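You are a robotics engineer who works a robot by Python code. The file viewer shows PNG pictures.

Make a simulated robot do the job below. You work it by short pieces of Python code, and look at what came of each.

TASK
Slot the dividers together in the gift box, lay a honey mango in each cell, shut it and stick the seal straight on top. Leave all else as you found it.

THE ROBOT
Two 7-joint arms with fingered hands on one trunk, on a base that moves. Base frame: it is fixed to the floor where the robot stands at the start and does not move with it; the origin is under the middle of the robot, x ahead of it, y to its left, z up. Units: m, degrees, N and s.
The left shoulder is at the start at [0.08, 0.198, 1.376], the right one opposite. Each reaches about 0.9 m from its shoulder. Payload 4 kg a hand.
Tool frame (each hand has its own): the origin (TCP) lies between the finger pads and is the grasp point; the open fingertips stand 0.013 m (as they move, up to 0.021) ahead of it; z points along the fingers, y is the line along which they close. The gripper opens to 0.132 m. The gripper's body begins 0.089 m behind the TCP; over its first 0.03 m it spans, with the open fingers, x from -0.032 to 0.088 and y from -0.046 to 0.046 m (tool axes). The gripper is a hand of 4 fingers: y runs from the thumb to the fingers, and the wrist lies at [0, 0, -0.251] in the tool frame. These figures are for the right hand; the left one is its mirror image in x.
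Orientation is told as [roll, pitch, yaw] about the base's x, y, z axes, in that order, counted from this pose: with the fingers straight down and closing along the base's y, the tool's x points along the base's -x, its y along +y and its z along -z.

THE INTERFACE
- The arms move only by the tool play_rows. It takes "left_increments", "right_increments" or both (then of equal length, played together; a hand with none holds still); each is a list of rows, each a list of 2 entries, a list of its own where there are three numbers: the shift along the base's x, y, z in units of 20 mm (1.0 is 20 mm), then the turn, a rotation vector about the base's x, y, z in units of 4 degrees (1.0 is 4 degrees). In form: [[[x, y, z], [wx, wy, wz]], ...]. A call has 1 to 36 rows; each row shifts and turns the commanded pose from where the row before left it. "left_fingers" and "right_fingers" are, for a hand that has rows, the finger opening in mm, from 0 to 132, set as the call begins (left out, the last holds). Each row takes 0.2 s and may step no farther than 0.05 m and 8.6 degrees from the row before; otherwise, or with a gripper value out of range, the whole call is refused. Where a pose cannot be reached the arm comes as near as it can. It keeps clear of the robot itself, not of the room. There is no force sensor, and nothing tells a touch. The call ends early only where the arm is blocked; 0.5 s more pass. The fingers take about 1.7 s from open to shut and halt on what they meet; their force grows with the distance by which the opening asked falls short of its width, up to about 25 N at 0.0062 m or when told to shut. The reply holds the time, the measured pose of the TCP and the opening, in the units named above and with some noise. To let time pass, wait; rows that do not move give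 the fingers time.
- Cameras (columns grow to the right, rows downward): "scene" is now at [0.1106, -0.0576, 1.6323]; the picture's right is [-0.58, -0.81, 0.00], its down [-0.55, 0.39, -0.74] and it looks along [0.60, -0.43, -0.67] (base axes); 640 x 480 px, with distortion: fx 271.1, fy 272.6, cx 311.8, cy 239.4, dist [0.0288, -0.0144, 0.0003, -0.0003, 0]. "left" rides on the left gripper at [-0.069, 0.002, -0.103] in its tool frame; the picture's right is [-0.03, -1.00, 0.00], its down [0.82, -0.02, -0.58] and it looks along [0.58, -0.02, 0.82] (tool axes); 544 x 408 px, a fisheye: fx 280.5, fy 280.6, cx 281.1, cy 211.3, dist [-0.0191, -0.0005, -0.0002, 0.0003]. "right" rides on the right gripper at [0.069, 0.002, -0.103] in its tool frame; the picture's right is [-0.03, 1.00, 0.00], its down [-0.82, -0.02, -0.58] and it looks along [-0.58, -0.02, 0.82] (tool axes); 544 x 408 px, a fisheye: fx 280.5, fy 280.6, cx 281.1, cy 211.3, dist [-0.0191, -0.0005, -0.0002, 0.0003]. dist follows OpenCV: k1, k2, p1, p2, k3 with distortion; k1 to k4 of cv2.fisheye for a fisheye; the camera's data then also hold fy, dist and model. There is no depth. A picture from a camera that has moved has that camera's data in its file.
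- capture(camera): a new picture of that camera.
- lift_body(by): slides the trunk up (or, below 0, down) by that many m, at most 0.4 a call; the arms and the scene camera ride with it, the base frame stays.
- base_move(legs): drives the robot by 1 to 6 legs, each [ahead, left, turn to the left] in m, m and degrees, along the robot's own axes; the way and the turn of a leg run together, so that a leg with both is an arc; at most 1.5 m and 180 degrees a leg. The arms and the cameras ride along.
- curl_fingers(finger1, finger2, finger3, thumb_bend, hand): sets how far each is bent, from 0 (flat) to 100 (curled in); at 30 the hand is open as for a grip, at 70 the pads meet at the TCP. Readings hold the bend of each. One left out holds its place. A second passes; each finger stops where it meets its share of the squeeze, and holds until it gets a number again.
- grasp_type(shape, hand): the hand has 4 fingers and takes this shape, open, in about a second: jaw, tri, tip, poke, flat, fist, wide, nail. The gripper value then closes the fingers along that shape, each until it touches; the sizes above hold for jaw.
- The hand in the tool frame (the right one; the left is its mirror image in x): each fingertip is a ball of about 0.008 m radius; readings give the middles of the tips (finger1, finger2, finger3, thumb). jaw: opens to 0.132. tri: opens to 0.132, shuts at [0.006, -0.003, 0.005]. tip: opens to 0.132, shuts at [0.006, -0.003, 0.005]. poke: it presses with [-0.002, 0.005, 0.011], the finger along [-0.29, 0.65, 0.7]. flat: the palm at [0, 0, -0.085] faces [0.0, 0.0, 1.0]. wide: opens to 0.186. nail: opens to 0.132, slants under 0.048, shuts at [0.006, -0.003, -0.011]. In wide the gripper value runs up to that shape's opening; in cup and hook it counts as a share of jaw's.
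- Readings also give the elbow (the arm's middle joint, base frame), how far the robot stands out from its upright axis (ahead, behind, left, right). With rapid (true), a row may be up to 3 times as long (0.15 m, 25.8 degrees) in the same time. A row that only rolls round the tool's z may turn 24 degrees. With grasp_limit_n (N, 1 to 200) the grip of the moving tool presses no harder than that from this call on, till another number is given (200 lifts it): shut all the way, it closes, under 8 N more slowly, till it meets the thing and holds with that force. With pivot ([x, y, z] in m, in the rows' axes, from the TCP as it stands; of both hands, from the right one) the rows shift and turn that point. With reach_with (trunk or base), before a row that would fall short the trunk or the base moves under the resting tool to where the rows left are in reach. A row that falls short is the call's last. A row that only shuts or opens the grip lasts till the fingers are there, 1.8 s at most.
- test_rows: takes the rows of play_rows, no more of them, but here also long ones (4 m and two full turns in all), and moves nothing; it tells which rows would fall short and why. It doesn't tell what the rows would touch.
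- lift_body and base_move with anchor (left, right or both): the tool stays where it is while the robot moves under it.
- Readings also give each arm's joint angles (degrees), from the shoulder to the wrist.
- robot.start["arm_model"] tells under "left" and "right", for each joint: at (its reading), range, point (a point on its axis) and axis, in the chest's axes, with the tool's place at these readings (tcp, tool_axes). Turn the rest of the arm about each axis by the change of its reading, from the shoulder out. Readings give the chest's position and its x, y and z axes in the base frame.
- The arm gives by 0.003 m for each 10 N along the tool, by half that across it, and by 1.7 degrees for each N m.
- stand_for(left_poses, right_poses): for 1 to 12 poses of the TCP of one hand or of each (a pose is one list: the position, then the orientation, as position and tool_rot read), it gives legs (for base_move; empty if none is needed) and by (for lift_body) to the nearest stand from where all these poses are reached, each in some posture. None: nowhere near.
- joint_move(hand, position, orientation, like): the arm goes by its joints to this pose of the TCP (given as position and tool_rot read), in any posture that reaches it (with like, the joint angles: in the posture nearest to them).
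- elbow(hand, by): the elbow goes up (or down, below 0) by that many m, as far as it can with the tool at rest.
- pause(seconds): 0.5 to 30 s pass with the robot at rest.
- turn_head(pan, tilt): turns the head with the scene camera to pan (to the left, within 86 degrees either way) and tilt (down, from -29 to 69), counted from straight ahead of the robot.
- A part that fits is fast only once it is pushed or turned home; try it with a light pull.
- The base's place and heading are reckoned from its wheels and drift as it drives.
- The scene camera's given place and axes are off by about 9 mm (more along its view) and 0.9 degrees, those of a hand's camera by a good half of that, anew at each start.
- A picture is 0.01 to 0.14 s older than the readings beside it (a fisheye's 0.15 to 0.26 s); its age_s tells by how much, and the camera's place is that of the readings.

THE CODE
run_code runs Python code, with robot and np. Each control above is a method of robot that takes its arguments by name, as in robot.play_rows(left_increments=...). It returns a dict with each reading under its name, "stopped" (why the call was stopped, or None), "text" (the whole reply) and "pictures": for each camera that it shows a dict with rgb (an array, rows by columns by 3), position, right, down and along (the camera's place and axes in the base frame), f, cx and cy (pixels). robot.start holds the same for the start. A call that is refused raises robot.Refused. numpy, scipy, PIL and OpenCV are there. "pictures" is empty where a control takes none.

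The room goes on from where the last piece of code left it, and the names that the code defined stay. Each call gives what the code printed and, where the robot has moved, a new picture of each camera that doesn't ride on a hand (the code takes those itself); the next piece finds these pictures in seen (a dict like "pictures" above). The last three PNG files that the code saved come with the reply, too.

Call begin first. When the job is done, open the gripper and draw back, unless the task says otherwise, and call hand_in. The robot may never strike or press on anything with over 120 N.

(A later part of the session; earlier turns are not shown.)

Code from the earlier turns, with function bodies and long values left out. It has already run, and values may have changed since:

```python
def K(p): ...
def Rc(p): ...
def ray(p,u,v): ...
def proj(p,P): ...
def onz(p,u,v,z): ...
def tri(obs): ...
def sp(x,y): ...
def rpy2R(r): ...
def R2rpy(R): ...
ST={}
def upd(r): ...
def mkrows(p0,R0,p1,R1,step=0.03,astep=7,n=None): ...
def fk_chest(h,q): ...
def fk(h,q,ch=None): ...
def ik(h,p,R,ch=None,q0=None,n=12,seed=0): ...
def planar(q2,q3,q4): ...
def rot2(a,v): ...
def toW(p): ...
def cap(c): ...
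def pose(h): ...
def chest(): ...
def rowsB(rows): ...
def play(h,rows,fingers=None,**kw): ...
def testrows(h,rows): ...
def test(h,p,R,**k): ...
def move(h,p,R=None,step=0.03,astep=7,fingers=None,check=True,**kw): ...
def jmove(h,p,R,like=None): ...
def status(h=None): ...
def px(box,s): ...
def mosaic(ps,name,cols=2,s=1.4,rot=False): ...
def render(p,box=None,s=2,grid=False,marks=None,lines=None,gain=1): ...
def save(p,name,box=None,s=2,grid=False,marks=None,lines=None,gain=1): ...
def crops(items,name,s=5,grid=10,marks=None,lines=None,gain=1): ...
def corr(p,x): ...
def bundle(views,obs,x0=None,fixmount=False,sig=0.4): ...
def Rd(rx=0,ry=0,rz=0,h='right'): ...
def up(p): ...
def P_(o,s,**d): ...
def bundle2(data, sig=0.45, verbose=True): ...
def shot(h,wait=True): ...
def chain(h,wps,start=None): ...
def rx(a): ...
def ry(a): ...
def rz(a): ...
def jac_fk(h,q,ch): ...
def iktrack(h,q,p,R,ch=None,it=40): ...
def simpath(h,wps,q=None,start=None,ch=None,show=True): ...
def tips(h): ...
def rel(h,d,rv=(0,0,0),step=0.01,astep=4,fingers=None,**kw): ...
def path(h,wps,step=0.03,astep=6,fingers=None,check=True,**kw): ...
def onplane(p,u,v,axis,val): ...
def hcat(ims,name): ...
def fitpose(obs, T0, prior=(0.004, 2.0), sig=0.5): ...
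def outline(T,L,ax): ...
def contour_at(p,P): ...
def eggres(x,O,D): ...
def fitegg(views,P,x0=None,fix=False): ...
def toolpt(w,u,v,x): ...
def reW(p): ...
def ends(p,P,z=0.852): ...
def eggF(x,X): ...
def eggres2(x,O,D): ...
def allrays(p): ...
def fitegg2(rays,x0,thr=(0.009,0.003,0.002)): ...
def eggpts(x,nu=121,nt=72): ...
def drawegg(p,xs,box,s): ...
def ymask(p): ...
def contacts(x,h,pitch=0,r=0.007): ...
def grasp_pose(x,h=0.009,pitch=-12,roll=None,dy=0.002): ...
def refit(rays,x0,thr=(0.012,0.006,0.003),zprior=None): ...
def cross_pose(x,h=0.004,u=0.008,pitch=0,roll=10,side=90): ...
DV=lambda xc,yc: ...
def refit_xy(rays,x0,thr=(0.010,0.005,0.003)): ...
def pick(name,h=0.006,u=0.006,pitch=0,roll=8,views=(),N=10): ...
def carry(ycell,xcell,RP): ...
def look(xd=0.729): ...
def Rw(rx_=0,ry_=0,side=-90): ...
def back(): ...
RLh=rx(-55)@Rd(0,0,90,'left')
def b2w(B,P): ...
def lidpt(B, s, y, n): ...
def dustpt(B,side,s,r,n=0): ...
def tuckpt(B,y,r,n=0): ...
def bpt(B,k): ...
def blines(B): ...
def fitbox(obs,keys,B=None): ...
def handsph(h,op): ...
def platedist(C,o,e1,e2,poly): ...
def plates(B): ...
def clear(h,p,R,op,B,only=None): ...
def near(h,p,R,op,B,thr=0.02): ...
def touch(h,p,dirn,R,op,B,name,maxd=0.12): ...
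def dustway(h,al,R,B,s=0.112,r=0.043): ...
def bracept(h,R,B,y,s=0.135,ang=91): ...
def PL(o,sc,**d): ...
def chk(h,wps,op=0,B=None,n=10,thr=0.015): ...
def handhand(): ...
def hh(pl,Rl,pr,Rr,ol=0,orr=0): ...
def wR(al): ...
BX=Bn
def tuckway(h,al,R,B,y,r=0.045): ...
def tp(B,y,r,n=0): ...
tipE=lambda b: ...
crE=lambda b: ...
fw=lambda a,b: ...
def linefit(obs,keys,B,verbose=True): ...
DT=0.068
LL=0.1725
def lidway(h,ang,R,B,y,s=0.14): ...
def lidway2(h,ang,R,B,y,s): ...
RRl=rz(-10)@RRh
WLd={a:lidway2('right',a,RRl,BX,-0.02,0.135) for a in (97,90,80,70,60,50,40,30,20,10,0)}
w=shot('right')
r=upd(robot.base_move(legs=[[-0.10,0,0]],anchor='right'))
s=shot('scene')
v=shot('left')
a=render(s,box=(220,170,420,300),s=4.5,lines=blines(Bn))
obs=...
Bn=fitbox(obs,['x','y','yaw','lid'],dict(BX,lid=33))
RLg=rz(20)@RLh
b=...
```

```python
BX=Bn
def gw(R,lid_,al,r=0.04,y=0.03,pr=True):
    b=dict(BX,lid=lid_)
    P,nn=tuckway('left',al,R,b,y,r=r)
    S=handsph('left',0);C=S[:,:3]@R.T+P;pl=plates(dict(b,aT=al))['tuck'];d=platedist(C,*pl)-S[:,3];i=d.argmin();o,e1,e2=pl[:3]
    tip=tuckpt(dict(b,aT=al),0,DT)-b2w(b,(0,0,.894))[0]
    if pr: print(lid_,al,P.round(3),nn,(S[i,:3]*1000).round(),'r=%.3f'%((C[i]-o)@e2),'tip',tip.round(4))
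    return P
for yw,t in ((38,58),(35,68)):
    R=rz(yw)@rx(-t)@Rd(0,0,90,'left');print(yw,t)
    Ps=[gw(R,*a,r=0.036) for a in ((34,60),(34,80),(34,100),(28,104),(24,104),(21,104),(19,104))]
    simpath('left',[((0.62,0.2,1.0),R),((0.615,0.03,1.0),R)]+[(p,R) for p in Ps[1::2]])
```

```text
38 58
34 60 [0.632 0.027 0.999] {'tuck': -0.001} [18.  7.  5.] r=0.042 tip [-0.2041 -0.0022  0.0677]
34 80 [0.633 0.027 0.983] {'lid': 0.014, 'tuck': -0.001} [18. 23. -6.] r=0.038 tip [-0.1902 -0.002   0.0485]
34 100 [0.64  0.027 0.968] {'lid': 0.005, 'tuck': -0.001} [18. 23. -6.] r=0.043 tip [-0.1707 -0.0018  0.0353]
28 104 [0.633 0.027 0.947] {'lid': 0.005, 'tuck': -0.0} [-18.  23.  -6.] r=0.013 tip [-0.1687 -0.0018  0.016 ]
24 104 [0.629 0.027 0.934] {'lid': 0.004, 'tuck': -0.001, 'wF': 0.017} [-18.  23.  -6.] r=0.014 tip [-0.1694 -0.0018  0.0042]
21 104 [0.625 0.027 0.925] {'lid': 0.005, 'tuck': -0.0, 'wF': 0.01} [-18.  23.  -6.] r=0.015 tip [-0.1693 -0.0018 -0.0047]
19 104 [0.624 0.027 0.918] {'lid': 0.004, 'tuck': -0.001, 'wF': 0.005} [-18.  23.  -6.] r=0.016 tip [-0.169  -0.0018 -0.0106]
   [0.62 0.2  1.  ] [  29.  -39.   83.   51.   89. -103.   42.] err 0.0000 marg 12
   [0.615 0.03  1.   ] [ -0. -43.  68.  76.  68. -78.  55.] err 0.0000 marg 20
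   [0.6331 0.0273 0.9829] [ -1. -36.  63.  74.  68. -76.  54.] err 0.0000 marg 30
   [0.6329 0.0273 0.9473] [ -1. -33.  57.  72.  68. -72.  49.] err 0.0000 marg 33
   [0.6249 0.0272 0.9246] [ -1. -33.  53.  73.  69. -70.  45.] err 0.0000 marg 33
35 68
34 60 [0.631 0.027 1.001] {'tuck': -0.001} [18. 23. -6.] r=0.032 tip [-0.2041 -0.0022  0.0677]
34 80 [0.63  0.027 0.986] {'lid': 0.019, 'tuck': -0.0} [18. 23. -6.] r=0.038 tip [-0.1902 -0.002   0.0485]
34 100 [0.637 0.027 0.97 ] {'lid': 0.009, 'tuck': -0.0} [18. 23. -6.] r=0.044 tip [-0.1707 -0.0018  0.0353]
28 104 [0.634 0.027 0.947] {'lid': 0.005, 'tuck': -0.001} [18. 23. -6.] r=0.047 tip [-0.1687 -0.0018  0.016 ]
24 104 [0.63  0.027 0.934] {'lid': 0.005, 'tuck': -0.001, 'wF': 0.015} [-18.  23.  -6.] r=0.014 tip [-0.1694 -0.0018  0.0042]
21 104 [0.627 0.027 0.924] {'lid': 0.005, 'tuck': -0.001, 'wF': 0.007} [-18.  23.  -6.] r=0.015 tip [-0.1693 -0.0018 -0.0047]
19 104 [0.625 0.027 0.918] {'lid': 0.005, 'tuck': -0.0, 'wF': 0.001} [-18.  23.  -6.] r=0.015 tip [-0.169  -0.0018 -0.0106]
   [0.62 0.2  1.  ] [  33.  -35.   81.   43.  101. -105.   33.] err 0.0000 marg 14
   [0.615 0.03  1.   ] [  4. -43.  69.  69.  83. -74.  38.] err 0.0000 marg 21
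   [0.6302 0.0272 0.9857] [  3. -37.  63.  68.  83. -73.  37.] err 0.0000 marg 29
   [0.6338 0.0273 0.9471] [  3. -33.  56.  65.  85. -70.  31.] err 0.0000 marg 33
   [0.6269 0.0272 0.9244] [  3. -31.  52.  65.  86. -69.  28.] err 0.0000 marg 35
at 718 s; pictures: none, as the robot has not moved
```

```python
for ro in (20,-20,-30):
    R=rz(35)@rx(-62)@Rd(0,0,90,'left')@rz(ro);print(ro)
    Ps=[gw(R,*a,r=0.03) for a in ((34,60),(34,80),(34,100),(28,104),(24,104),(21,104),(19,104))]
    simpath('left',[((0.63,0.2,1.0),R),((0.62,0.03,1.0),R)]+[(p,R) for p in Ps[1::2]])
```

```text
20
34 60 [0.637 0.027 1.003] {'lid': 0.012, 'tuck': -0.0} [18.  7.  5.] r=0.028 tip [-0.2041 -0.0022  0.0677]
34 80 [0.637 0.027 0.988] {'lid': 0.013, 'tuck': -0.001} [18. 23. -6.] r=0.022 tip [-0.1902 -0.002   0.0485]
34 100 [0.638 0.027 0.975] {'lid': 0.013, 'tuck': -0.001} [18. 23. -6.] r=0.028 tip [-0.1707 -0.0018  0.0353]
28 104 [0.632 0.027 0.954] {'lid': 0.008, 'tuck': -0.001} [18. 23. -6.] r=0.031 tip [-0.1687 -0.0018  0.016 ]
24 104 [0.629 0.027 0.94 ] {'lid': 0.006, 'tuck': -0.001} [18. 23. -6.] r=0.032 tip [-0.1694 -0.0018  0.0042]
21 104 [0.627 0.027 0.93 ] {'lid': 0.005, 'tuck': -0.001, 'wF': 0.014} [18. 23. -6.] r=0.033 tip [-0.1693 -0.0018 -0.0047]
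19 104 [0.626 0.027 0.924] {'lid': 0.004, 'tuck': -0.0, 'wF': 0.008} [18. 23. -6.] r=0.034 tip [-0.169  -0.0018 -0.0106]
   [0.63 0.2  1.  ] [  30.  -32.   78.   48.   95. -105.   19.] err 0.0000 marg 17
   [0.62 0.03 1.  ] [  2. -41.  68.  72.  76. -78.  28.] err 0.0000 marg 22
   [0.6366 0.0273 0.9879] [  2. -35.  63.  70.  75. -77.  27.] err 0.0000 marg 31
   [0.6324 0.0273 0.9536] [  2. -33.  57.  69.  76. -74.  22.] err 0.0000 marg 33
   [0.6266 0.0272 0.9305] [  2. -32.  53.  69.  77. -72.  18.] err 0.0000 marg 34
-20
34 60 [0.636 0.027 1.004] {'lid': 0.019, 'tuck': -0.0} [18. 23. -6.] r=0.035 tip [-0.2041 -0.0022  0.0677]
34 80 [0.637 0.027 0.988] {'lid': 0.008, 'tuck': -0.0} [18. 23. -6.] r=0.041 tip [-0.1902 -0.002   0.0485]
34 100 [0.64  0.027 0.975] {'lid': 0.004, 'tuck': -0.0} [-18.  23.  -6.] r=0.011 tip [-0.1707 -0.0018  0.0353]
28 104 [0.631 0.027 0.954] {'lid': 0.006, 'tuck': -0.001} [-18.  23.  -6.] r=0.014 tip [-0.1687 -0.0018  0.016 ]
24 104 [0.627 0.027 0.941] {'lid': 0.007, 'tuck': -0.001} [-18.  23.  -6.] r=0.015 tip [-0.1694 -0.0018  0.0042]
21 104 [0.624 0.027 0.931] {'lid': 0.007, 'tuck': -0.0, 'wF': 0.014} [-18.  23.  -6.] r=0.017 tip [-0.1693 -0.0018 -0.0047]
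19 104 [0.623 0.027 0.924] {'lid': 0.007, 'tuck': -0.001, 'wF': 0.01} [-18.  23.  -6.] r=0.017 tip [-0.169  -0.0018 -0.0106]
   [0.63 0.2  1.  ] [  30.  -32.   78.   49.   95. -106.   60.] err 0.0000 marg 17
   [0.62 0.03 1.  ] [  2. -41.  68.  72.  76. -78.  68.] err 0.0000 marg 22
   [0.6366 0.0273 0.9879] [  2. -35.  63.  70.  75. -77.  67.] err 0.0000 marg 31
   [0.6314 0.0272 0.9539] [  2. -33.  57.  70.  76. -74.  62.] err 0.0000 marg 33
   [0.6236 0.0272 0.9308] [  2. -32.  53.  70.  77. -72.  58.] err 0.0000 marg 34
-30
34 60 [0.637 0.027 1.003] {'lid': 0.015, 'tuck': -0.001} [18. 23. -6.] r=0.040 tip [-0.2041 -0.0022  0.0677]
34 80 [0.638 0.027 0.987] {'lid': 0.006, 'tuck': -0.0} [18. 23. -6.] r=0.046 tip [-0.1902 -0.002   0.0485]
34 100 [0.639 0.027 0.975] {'lid': 0.007, 'tuck': -0.001} [-18.  23.  -6.] r=0.015 tip [-0.1707 -0.0018  0.0353]
28 104 [0.63  0.027 0.954] {'lid': 0.01, 'tuck': -0.0} [-18.  23.  -6.] r=0.018 tip [-0.1687 -0.0018  0.016 ]
24 104 [0.626 0.027 0.941] {'lid': 0.011, 'tuck': -0.0} [-18.  23.  -6.] r=0.020 tip [-0.1694 -0.0018  0.0042]
21 104 [0.624 0.027 0.931] {'lid': 0.011, 'tuck': -0.001, 'wF': 0.015} [-18.  23.  -6.] r=0.021 tip [-0.1693 -0.0018 -0.0047]
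19 104 [0.623 0.027 0.924] {'lid': 0.011, 'tuck': -0.001, 'wF': 0.012} [-18.  23.  -6.] r=0.022 tip [-0.169  -0.0018 -0.0106]
   [0.63 0.2  1.  ] [  30.  -31.   75.   52.   95. -106.   71.] err 0.0000 marg 20
   [0.62 0.03 1.  ] [  2. -40.  66.  73.  76. -79.  78.] err 0.0000 marg 24
   [0.638  0.0273 0.9866] [  2. -34.  62.  71.  75. -77.  77.] err 0.0000 marg 32
   [0.6304 0.0272 0.9541] [  2. -33.  56.  71.  76. -74.  72.] err 0.0000 marg 33
   [0.6236 0.0272 0.9308] [  2. -32.  52.  71.  77. -72.  69.] err 0.0000 marg 34
at 718 s; pictures: none, as the robot has not moved
```

```python
RLg=rz(35)@rx(-62)@Rd(0,0,90,'left')@rz(20)
r=upd(robot.base_move(legs=[[-0.03,0,0]],anchor='right')); print(r['stopped']); status('right')
P60=gw(RLg,34,62,r=0.037)
wl=[((0.625,0.2,1.0),RLg),((0.615,0.03,1.0),RLg),(P60+[-0.003,0,0.003],RLg)]
print(chk('left',wl,B=BX))
path('left',wl,step=0.015,astep=5); status('left')
s=shot('scene'); v=shot('left')
a=render(s,box=(220,170,420,300),s=4.5,lines=blines(BX)); b=render(v,s=1.65,gain=1.3,lines=blines(BX))
hcat([a,b],'a.png')
save(v,'b.png',s=2,gain=1.3)
```

```text
None
right [ 0.7278 -0.0213  0.9956] [  -0.4   54.8 -100.2] w 0.0 q [2.7, 22.1, 44.0, 24.9, 86.5, -102.5, 36.6] t 719.7
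34 62 [0.631 0.027 0.998] {'lid': 0.017, 'tuck': -0.0} [18.  7.  5.] r=0.036 tip [-0.203  -0.0022  0.0655]
[{}, {'tuck': 0.013}, {'tuck': 0.009}]
STOPPED: stopped in row 15 (left hand): the arm was blocked (arm near the robot's body); the commanded pose is now the measured one
left [0.6167 0.0885 1.0019] [ 33.  -55.7 -93.1] w 0.0 q [12.1, -39.8, 81.6, 53.4, 83.1, -85.5, 20.6] t 722.9
at 724 s; pictures: scene, a.png, b.png
```

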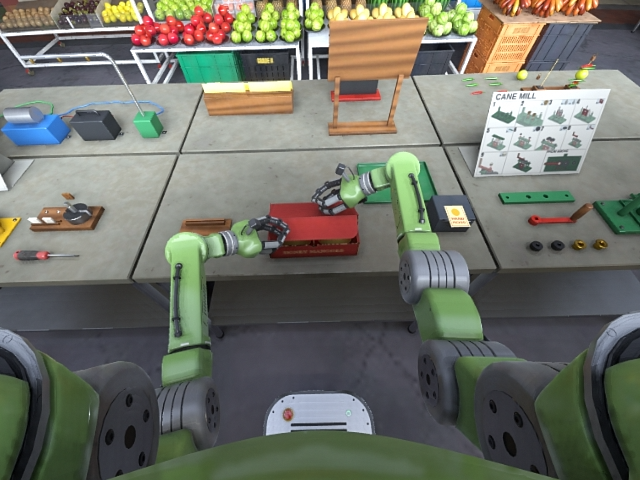

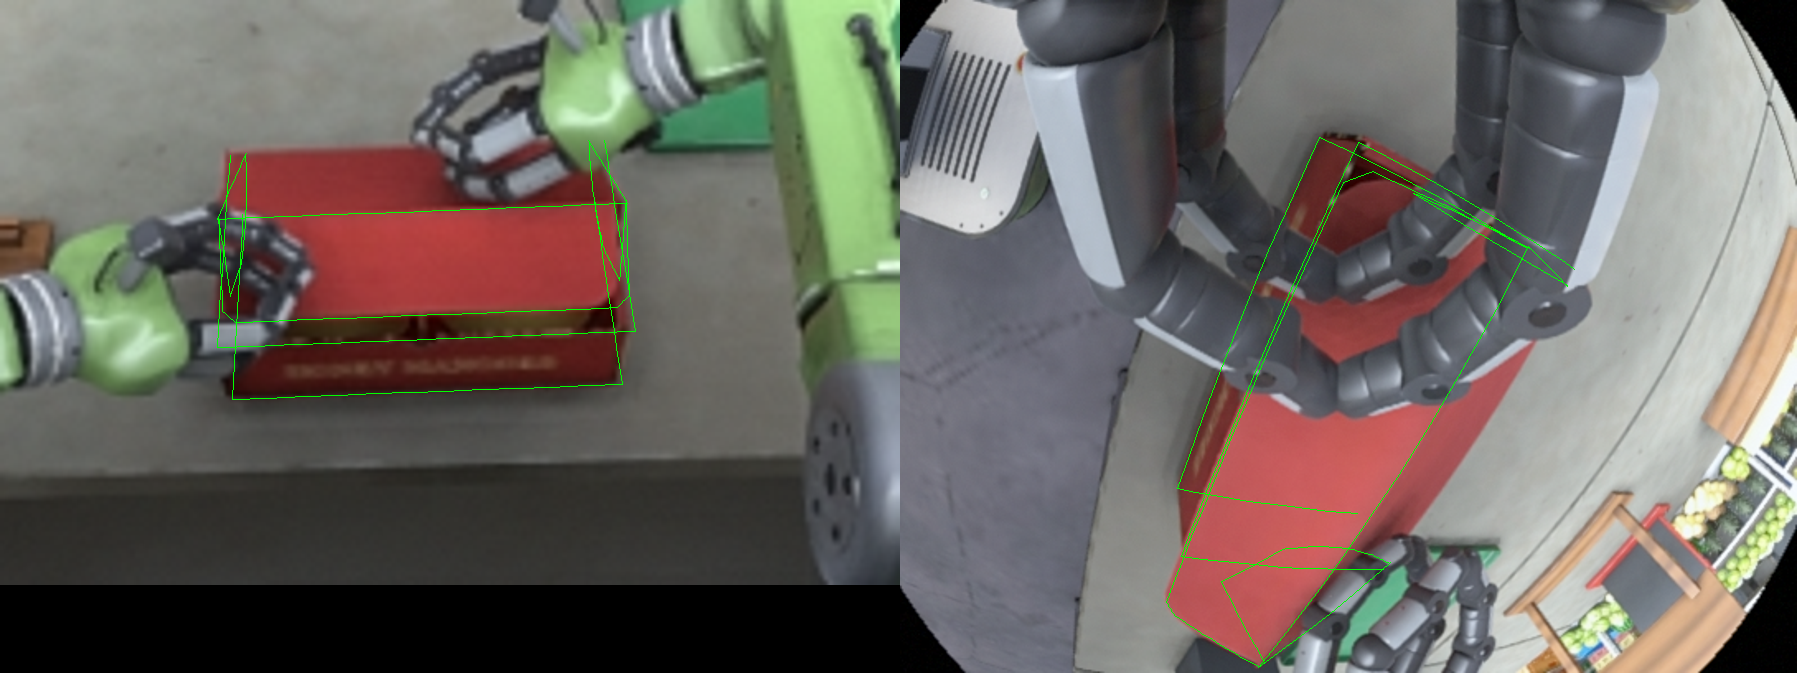

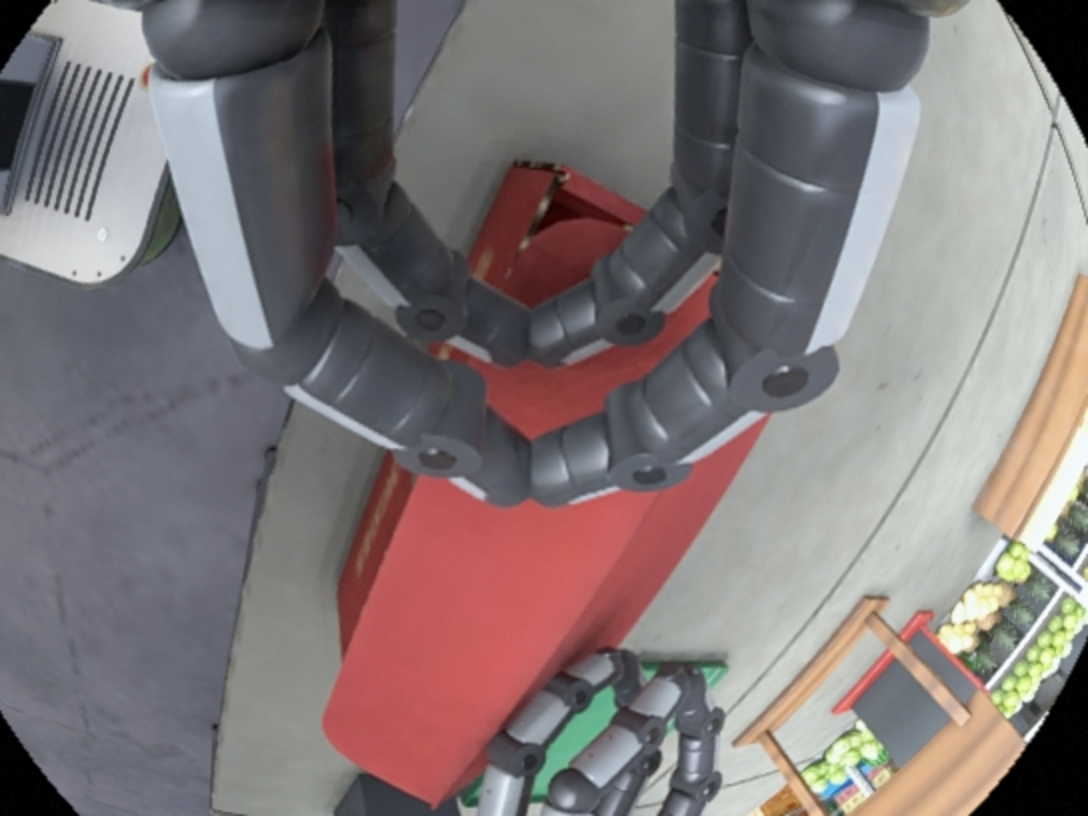

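```python
print([k for k in ST if 'elbow' in k], ST.get('left_elbow'))
r=upd(robot.elbow(hand='left',by=0.05)); print(r['stopped'],ST.get('left_elbow')); status('left')
path('left',[((0.622,0.06,1.003),RLg),(P60+[-0.003,0,0.003],RLg)],step=0.01); status('left'); print(ST.get('left_elbow'))
```

```text
['left_elbow', 'right_elbow'] [0.2432, 0.137, 1.1299]
None [0.2432, 0.137, 1.1299]
left [0.6166 0.0885 1.0019] [ 33.  -55.7 -93.1] w 0.0 q [12.1, -39.8, 81.6, 53.4, 83.1, -85.5, 20.6] t 724.4
left [0.6289 0.0263 1.0009] [ 33.  -56.2 -93. ] w 0.0 q [1.9, -37.6, 79.0, 54.1, 76.3, -75.0, 23.3] t 726.8
[0.2457, 0.1294, 1.1237]
at 727 s; pictures: scene
```

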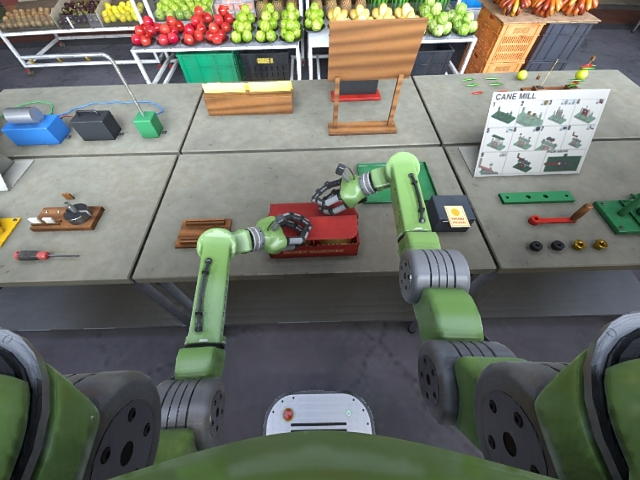

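```python
Ps=[gw(RLg,33,al,r=0.037) for al in (70,80,90,100)]
path('left',[(p,RLg) for p in Ps],step=0.004); status('left')
s=shot('scene'); v=shot('left'); w=shot('right')
Bn=dict(BX,lid=33,aT=100)
a=render(s,box=(250,180,380,275),s=6.9,lines=blines(Bn)); b=render(v,box=(100,50,400,408),s=2.5,gain=1.3,lines=blines(Bn))
hcat([a,b],'a.png')
a=render(s,box=(250,180,380,275),s=6.92,gain=1.3); b=render(v,box=(100,50,400,408),s=2.5,gain=1.3)
hcat([a,b],'b.png')
```

```text
33 70 [0.629 0.027 0.988] {'lid': 0.018, 'tuck': -0.0} [18.  7.  5.] r=0.039 tip [-0.199  -0.0021  0.054 ]
33 80 [0.63  0.027 0.98 ] {'lid': 0.018, 'tuck': -0.001} [18. 23. -6.] r=0.029 tip [-0.191  -0.0021  0.0452]
33 90 [0.631 0.027 0.973] {'lid': 0.018, 'tuck': -0.0} [18. 23. -6.] r=0.032 tip [-0.1817 -0.002   0.0379]
33 100 [0.634 0.027 0.966] {'lid': 0.013, 'tuck': -0.001} [18. 23. -6.] r=0.035 tip [-0.1712 -0.0018  0.0324]
left [0.6317 0.0281 0.9667] [ 32.9 -56.  -92.9] w 0.0 q [2.0, -33.7, 73.8, 51.0, 77.1, -72.0, 18.1] t 729.7
at 731 s; pictures: scene, a.png, b.png
```

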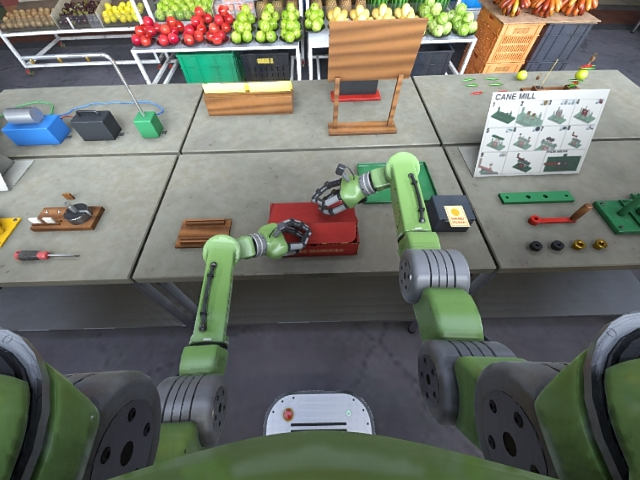

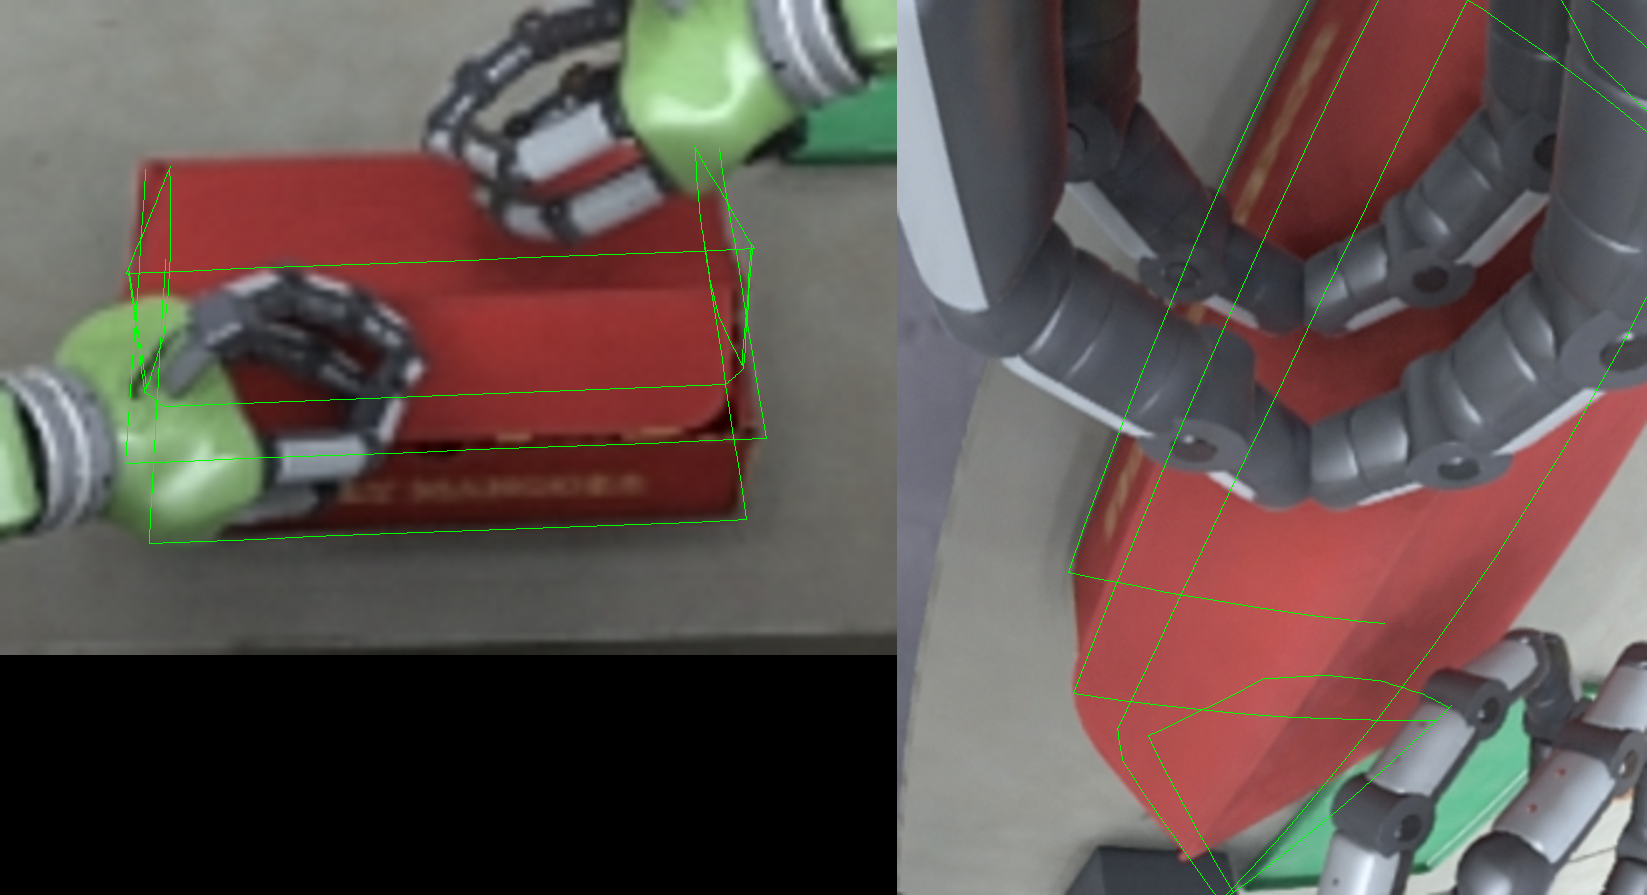

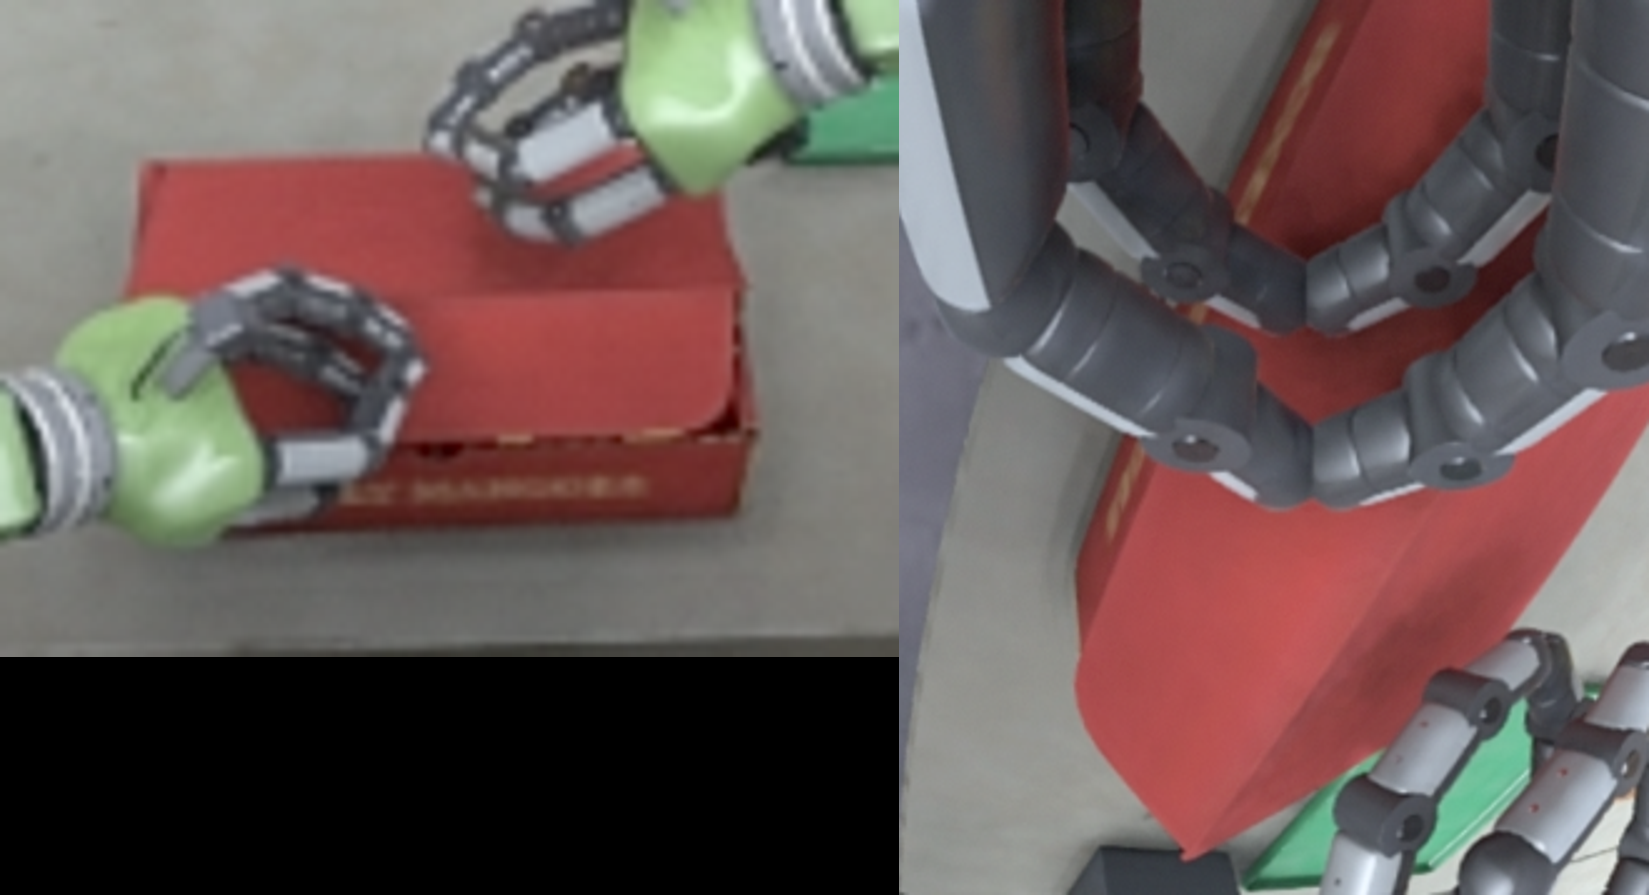

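```python
fs=px((250,180),6.92); fv=lambda a,b:px((100,50),2.5)(a-899,b)
tipE=lambda b:(tp(b,-.1,DT,.0015),tp(b,.1,DT,.0015))
crE=lambda b:(lidpt(b,LL+.001,-.1,-.001),lidpt(b,LL+.001,.1,-.001))
botF=lambda b:(bpt(b,'bFL'),bpt(b,'bFR'))
rimF=lambda b:(bpt(b,'tFL'),bpt(b,'tFR'))
rimR=lambda b:(bpt(b,'tFR'),bpt(b,'tBR'))
rimL=lambda b:(bpt(b,'tFL'),bpt(b,'tBL'))
rimB=lambda b:(bpt(b,'tBL'),bpt(b,'tBR'))
vFR=lambda b:(bpt(b,'tFR'),bpt(b,'bFR'))
obs=[(s,fs(*q),crE) for q in[(430,297),(730,289)]]+[(s,fs(*q),tipE) for q in[(420,441),(660,429)]]+[(s,fs(*q),botF) for q in[(230,537),(730,514)]]+[(s,fs(*q),rimL) for q in[(141,170),(130,285)]]+[(s,fs(*q),rimR) for q in[(724,200),(759,425)]]
obs+=[(v,fv(*q),crE) for q in[(1190,855),(1300,700),(1400,560)]]+[(v,fv(*q),tipE) for q in[(1088,645)]]+[(v,fv(*q),botF) for q in[(1080,555),(1120,445),(1232,188),(1318,5)]]
Bn=linefit(obs,['x','y','yaw','lid','aT'],dict(BX,lid=26,aT=88))
print(tuckpt(Bn,0,DT)-b2w(Bn,(0,0,.894))[0], near('left',*pose('left'),0,Bn), near('right',*pose('right'),0,Bn))
a=render(s,box=(250,180,380,275),s=6.92,lines=blines(Bn)); b=render(v,box=(100,50,400,408),s=2.5,gain=1.3,lines=blines(Bn))
hcat([a,b],'a.png')
save(w,'b.png',s=2,lines=blines(Bn))
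```

```text
{'x': 0.8223, 'y': 0.0016, 'yaw': 0.0786, 'lid': 26.4432, 'aT': 86.4777} [ 0.2 -0.   0.2  0.8  0.4 -0.7 -0.  -0.2  0.   0.2  0.1 -1.3  0.6 -0.1 -0.1  0.5 -0.6  0.3]
[-0.1884 -0.0003  0.0189] {'lid': 0.01, 'tuck': 0.001} {'lid': 0.016}
at 731 s; pictures: a.png, b.png
```

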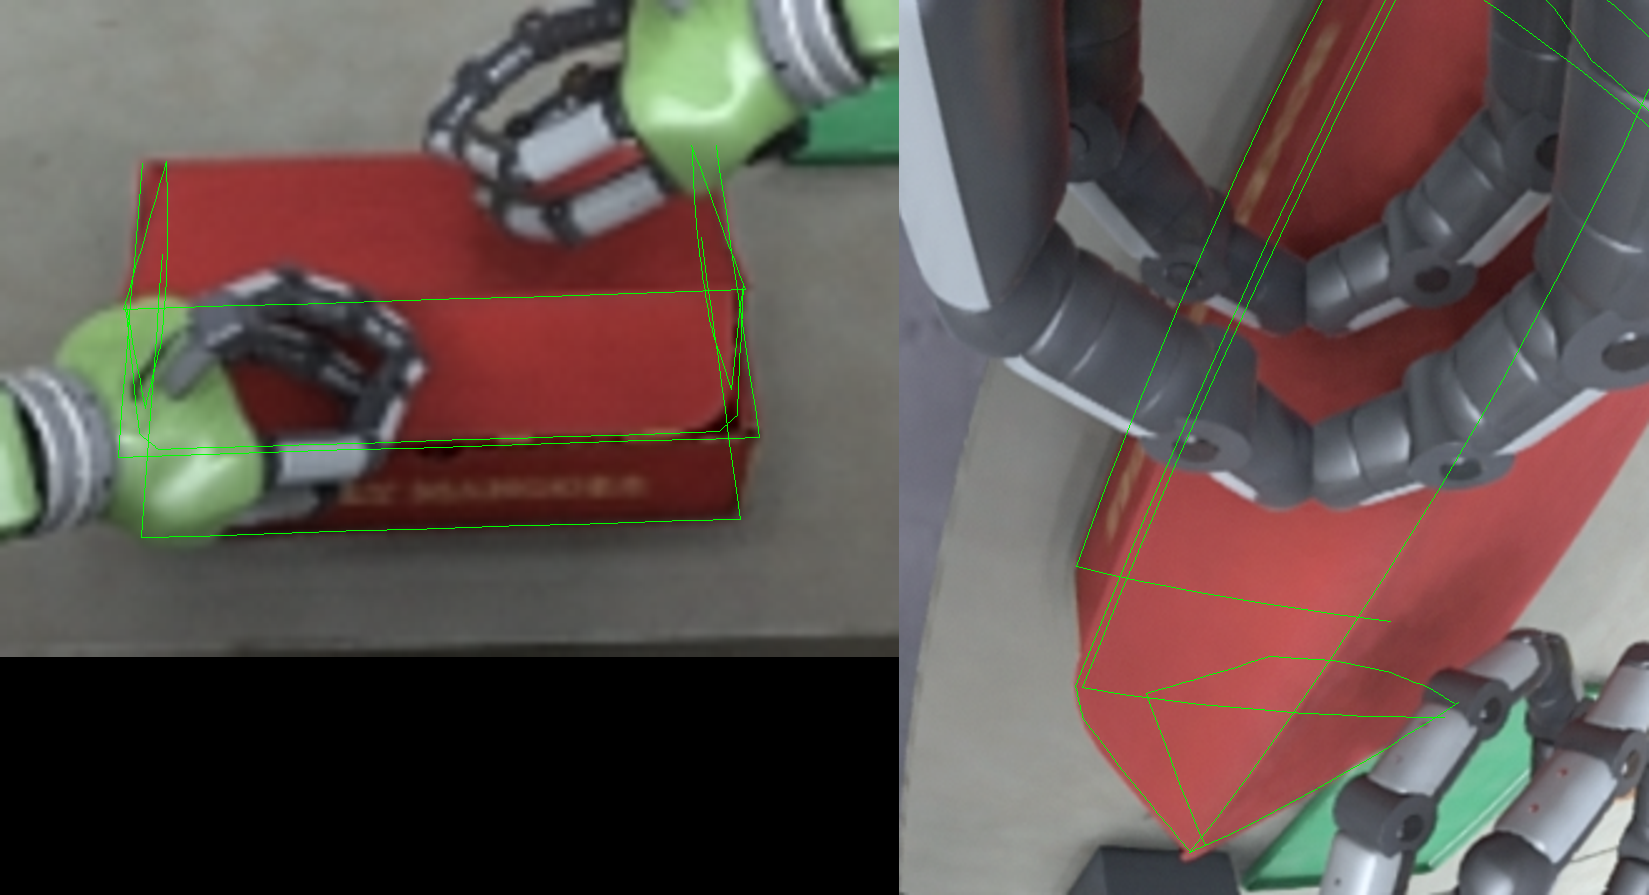

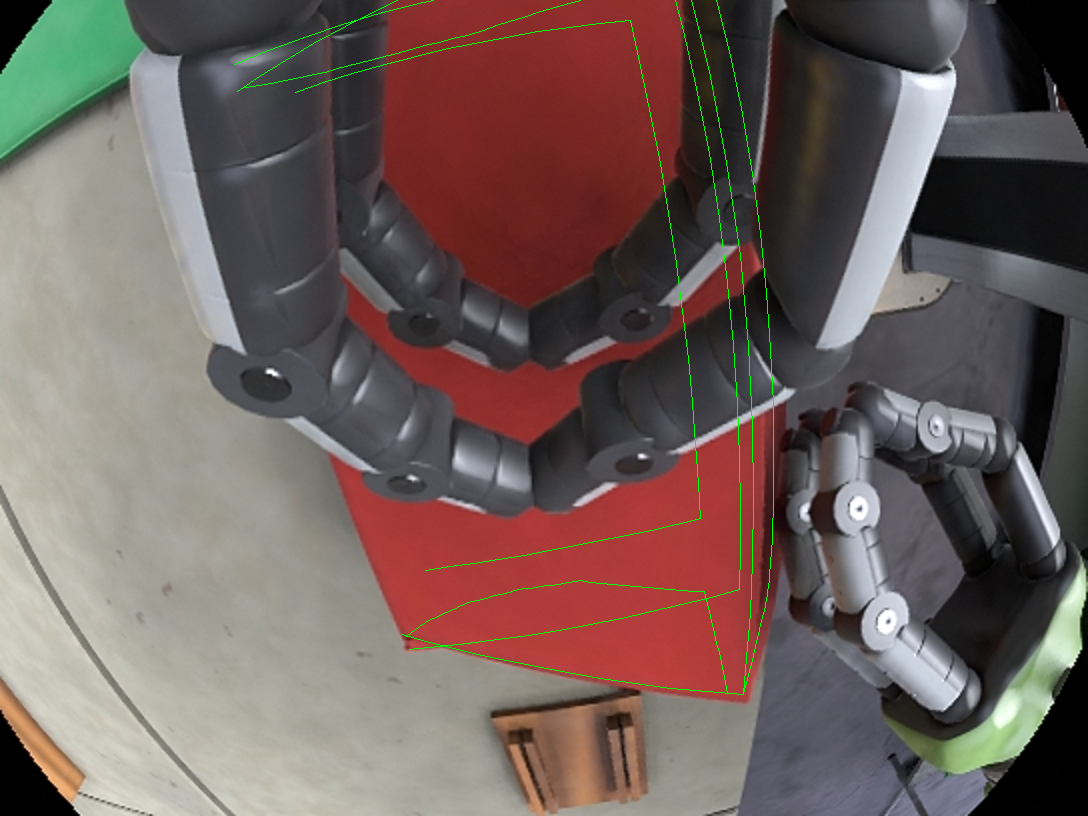

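```python
BX=Bn
def RL_(a): return lidway2('right',a,RRl,BX,-0.02,0.135)[0]
path('right',[(RL_(28),RRl)],step=0.004)
P0=gw(RLg,28,62,r=0.05)
Ps=[gw(RLg,l,al,r=0.05) for l,al in ((28,72),(28,82),(28,92),(28,100))]
pl,_=pose('left')
path('left',[(pl+[-0.018,0,0.004],RLg),(P0,RLg)]+[(p,RLg) for p in Ps],step=0.004); status('left')
def look(Bn):
    global s,v
    s=shot('scene'); v=shot('left')
    a=render(s,box=(250,180,380,275),s=6.923,lines=blines(Bn)); b=render(v,box=(100,50,400,408),s=2.5,gain=1.3,lines=blines(Bn))
    hcat([a,b],'a.png')
    a=render(s,box=(250,180,380,275),s=6.924,gain=1.3); b=render(v,box=(100,50,400,408),s=2.5,gain=1.3)
    hcat([a,b],'b.png')
look(dict(BX,lid=27,aT=98))
```

```text
28 62 [0.613 0.031 0.97 ] {'tuck': -0.0} [18.  7.  5.] r=0.051 tip [-0.2087 -0.0003  0.044 ]
28 72 [0.616 0.031 0.96 ] {'tuck': -0.001} [18.  7.  5.] r=0.054 tip [-0.2012 -0.0003  0.0347]
28 82 [0.619 0.031 0.951] {'tuck': -0.001} [18. 23. -6.] r=0.044 tip [-0.1923 -0.0003  0.027 ]
28 92 [0.623 0.031 0.943] {'tuck': -0.0} [18. 23. -6.] r=0.047 tip [-0.1821 -0.0002  0.0209]
28 100 [0.628 0.031 0.937] {'lid': 0.017, 'tuck': -0.001} [18. 23. -6.] r=0.050 tip [-0.1733 -0.0002  0.0173]
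left [0.6294 0.0319 0.9376] [ 32.8 -56.  -92.6] w 0.0 q [2.6, -32.4, 69.7, 49.8, 78.2, -70.0, 13.5] t 736.8
at 738 s; pictures: scene, a.png, b.png
```

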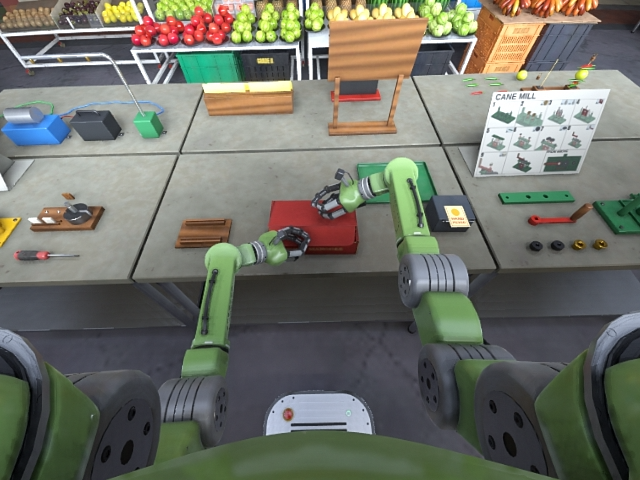

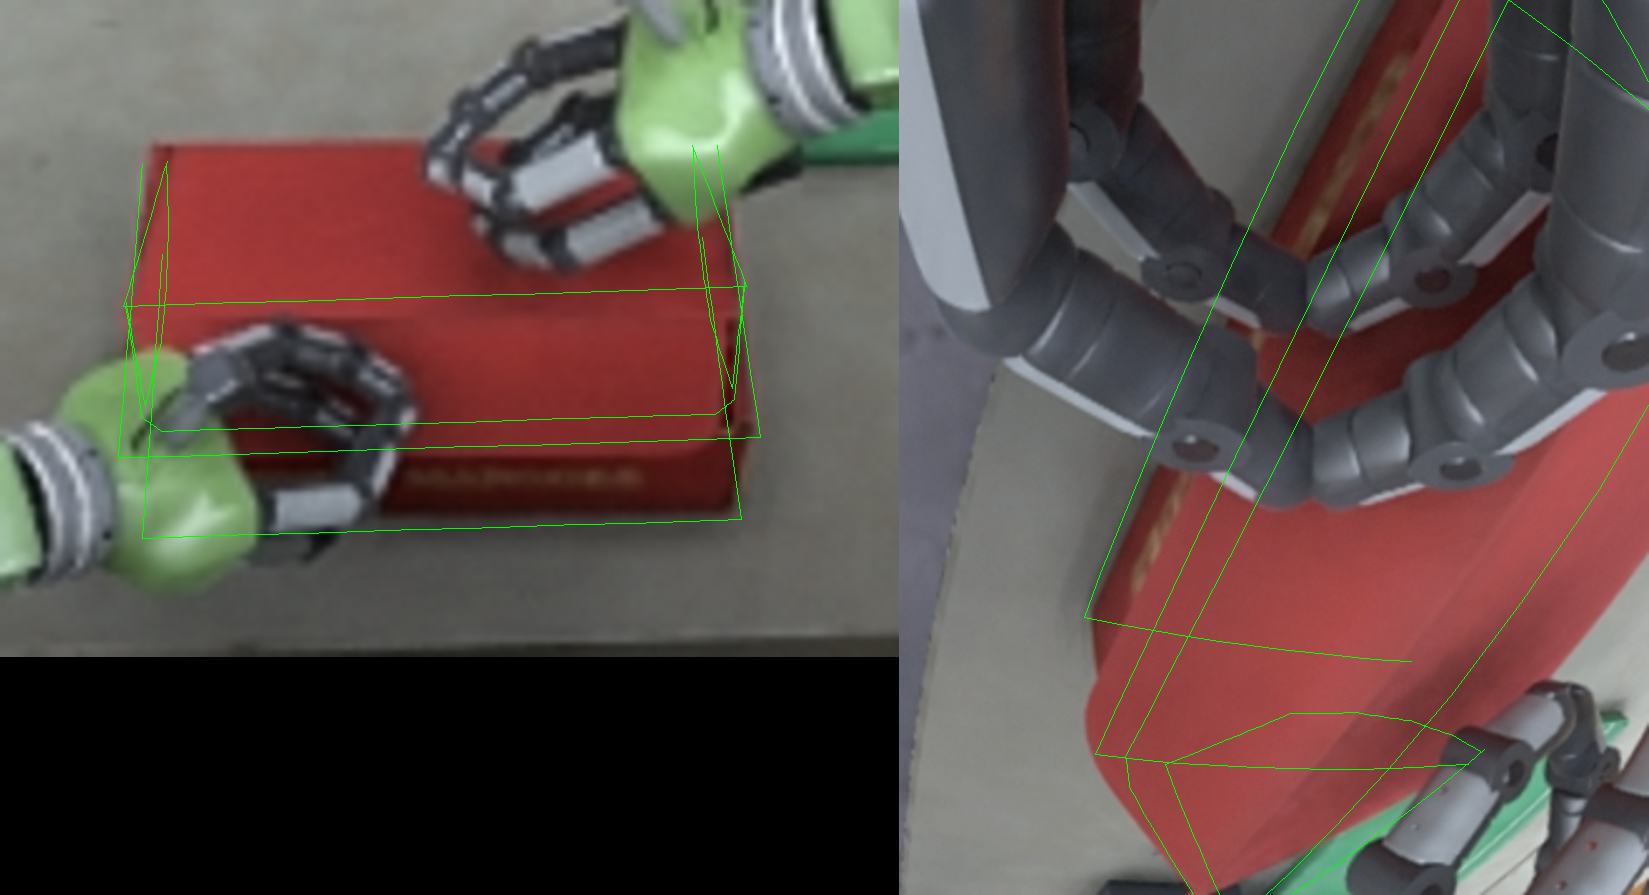

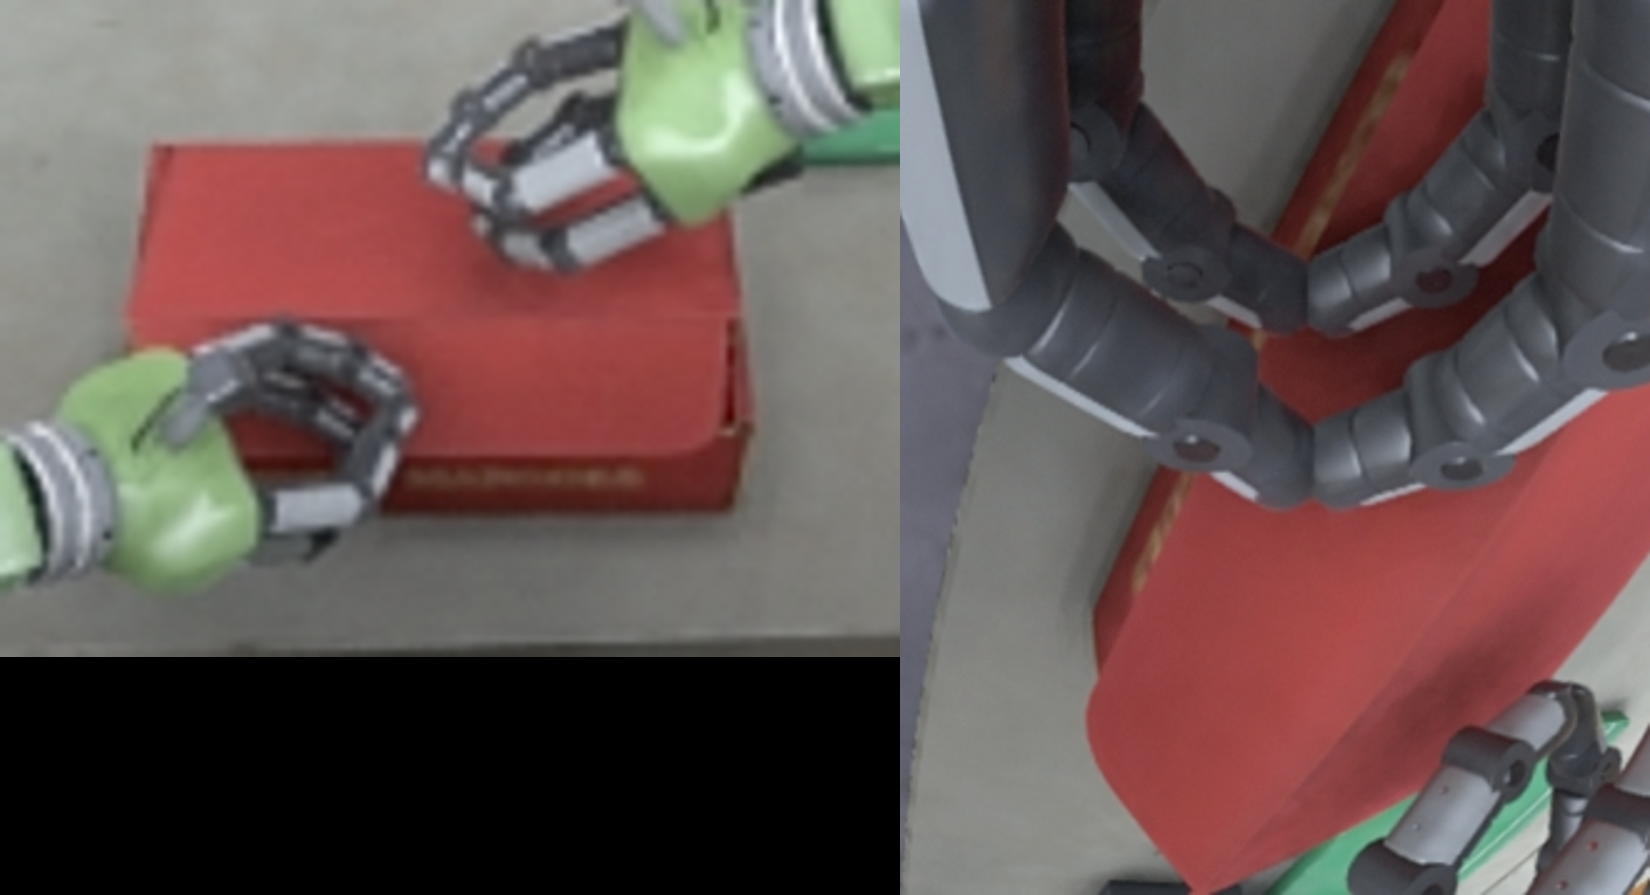

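```python
fs=px((250,180),6.924)
obs=[(s,fs(*q),crE) for q in[(430,318),(730,317)]]+[(s,fs(*q),tipE) for q in[(420,457),(660,455)]]+[(s,fs(*q),botF) for q in[(385,514),(730,511)]]+[(s,fs(*q),rimL) for q in[(152,150),(134,285)]]+[(s,fs(*q),rimR) for q in[(738,250),(754,420)]]+[(s,fs(*q),rimB) for q in[(160,142),(410,142)]]
obs+=[(v,fv(*q),crE) for q in[(1205,885),(1370,670),(1500,490)]]+[(v,fv(*q),tipE) for q in[(1110,660),(1190,490),(1320,250),(1440,15)]]+[(v,fv(*q),botF) for q in[(1095,605),(1160,470),(1280,235),(1410,5)]]
Bn=linefit(obs,['x','y','yaw','lid','aT'],dict(BX,lid=22,aT=85))
print(tuckpt(Bn,0,DT)-b2w(Bn,(0,0,.894))[0], near('left',*pose('left'),0,Bn), near('right',*pose('right'),0,Bn))
BX=Bn
rel('left',(-0.03,0,0.006),step=0.005)
rel('right',(0.01,0,0.03),step=0.008)
look(dict(BX,lid=30,aT=70))
```

```text
{'x': 0.8321, 'y': -0.0035, 'yaw': -2.1305, 'lid': 19.1634, 'aT': 83.3796} [ 1.   1.1  0.3  0.7  0.4 -0.2 -0.1 -0.2  0.2  0.   0.2  0.3  4.2 -0.7 -0.4  0.9 -0.9  1.1 -1.3  1.4  0.7 -0.4 -2.5]
[-0.1924  0.0072 -0.0036] {'lid': 0.017, 'tuck': 0.003} {'lid': 0.02}
at 742 s; pictures: scene, a.png, b.png
```

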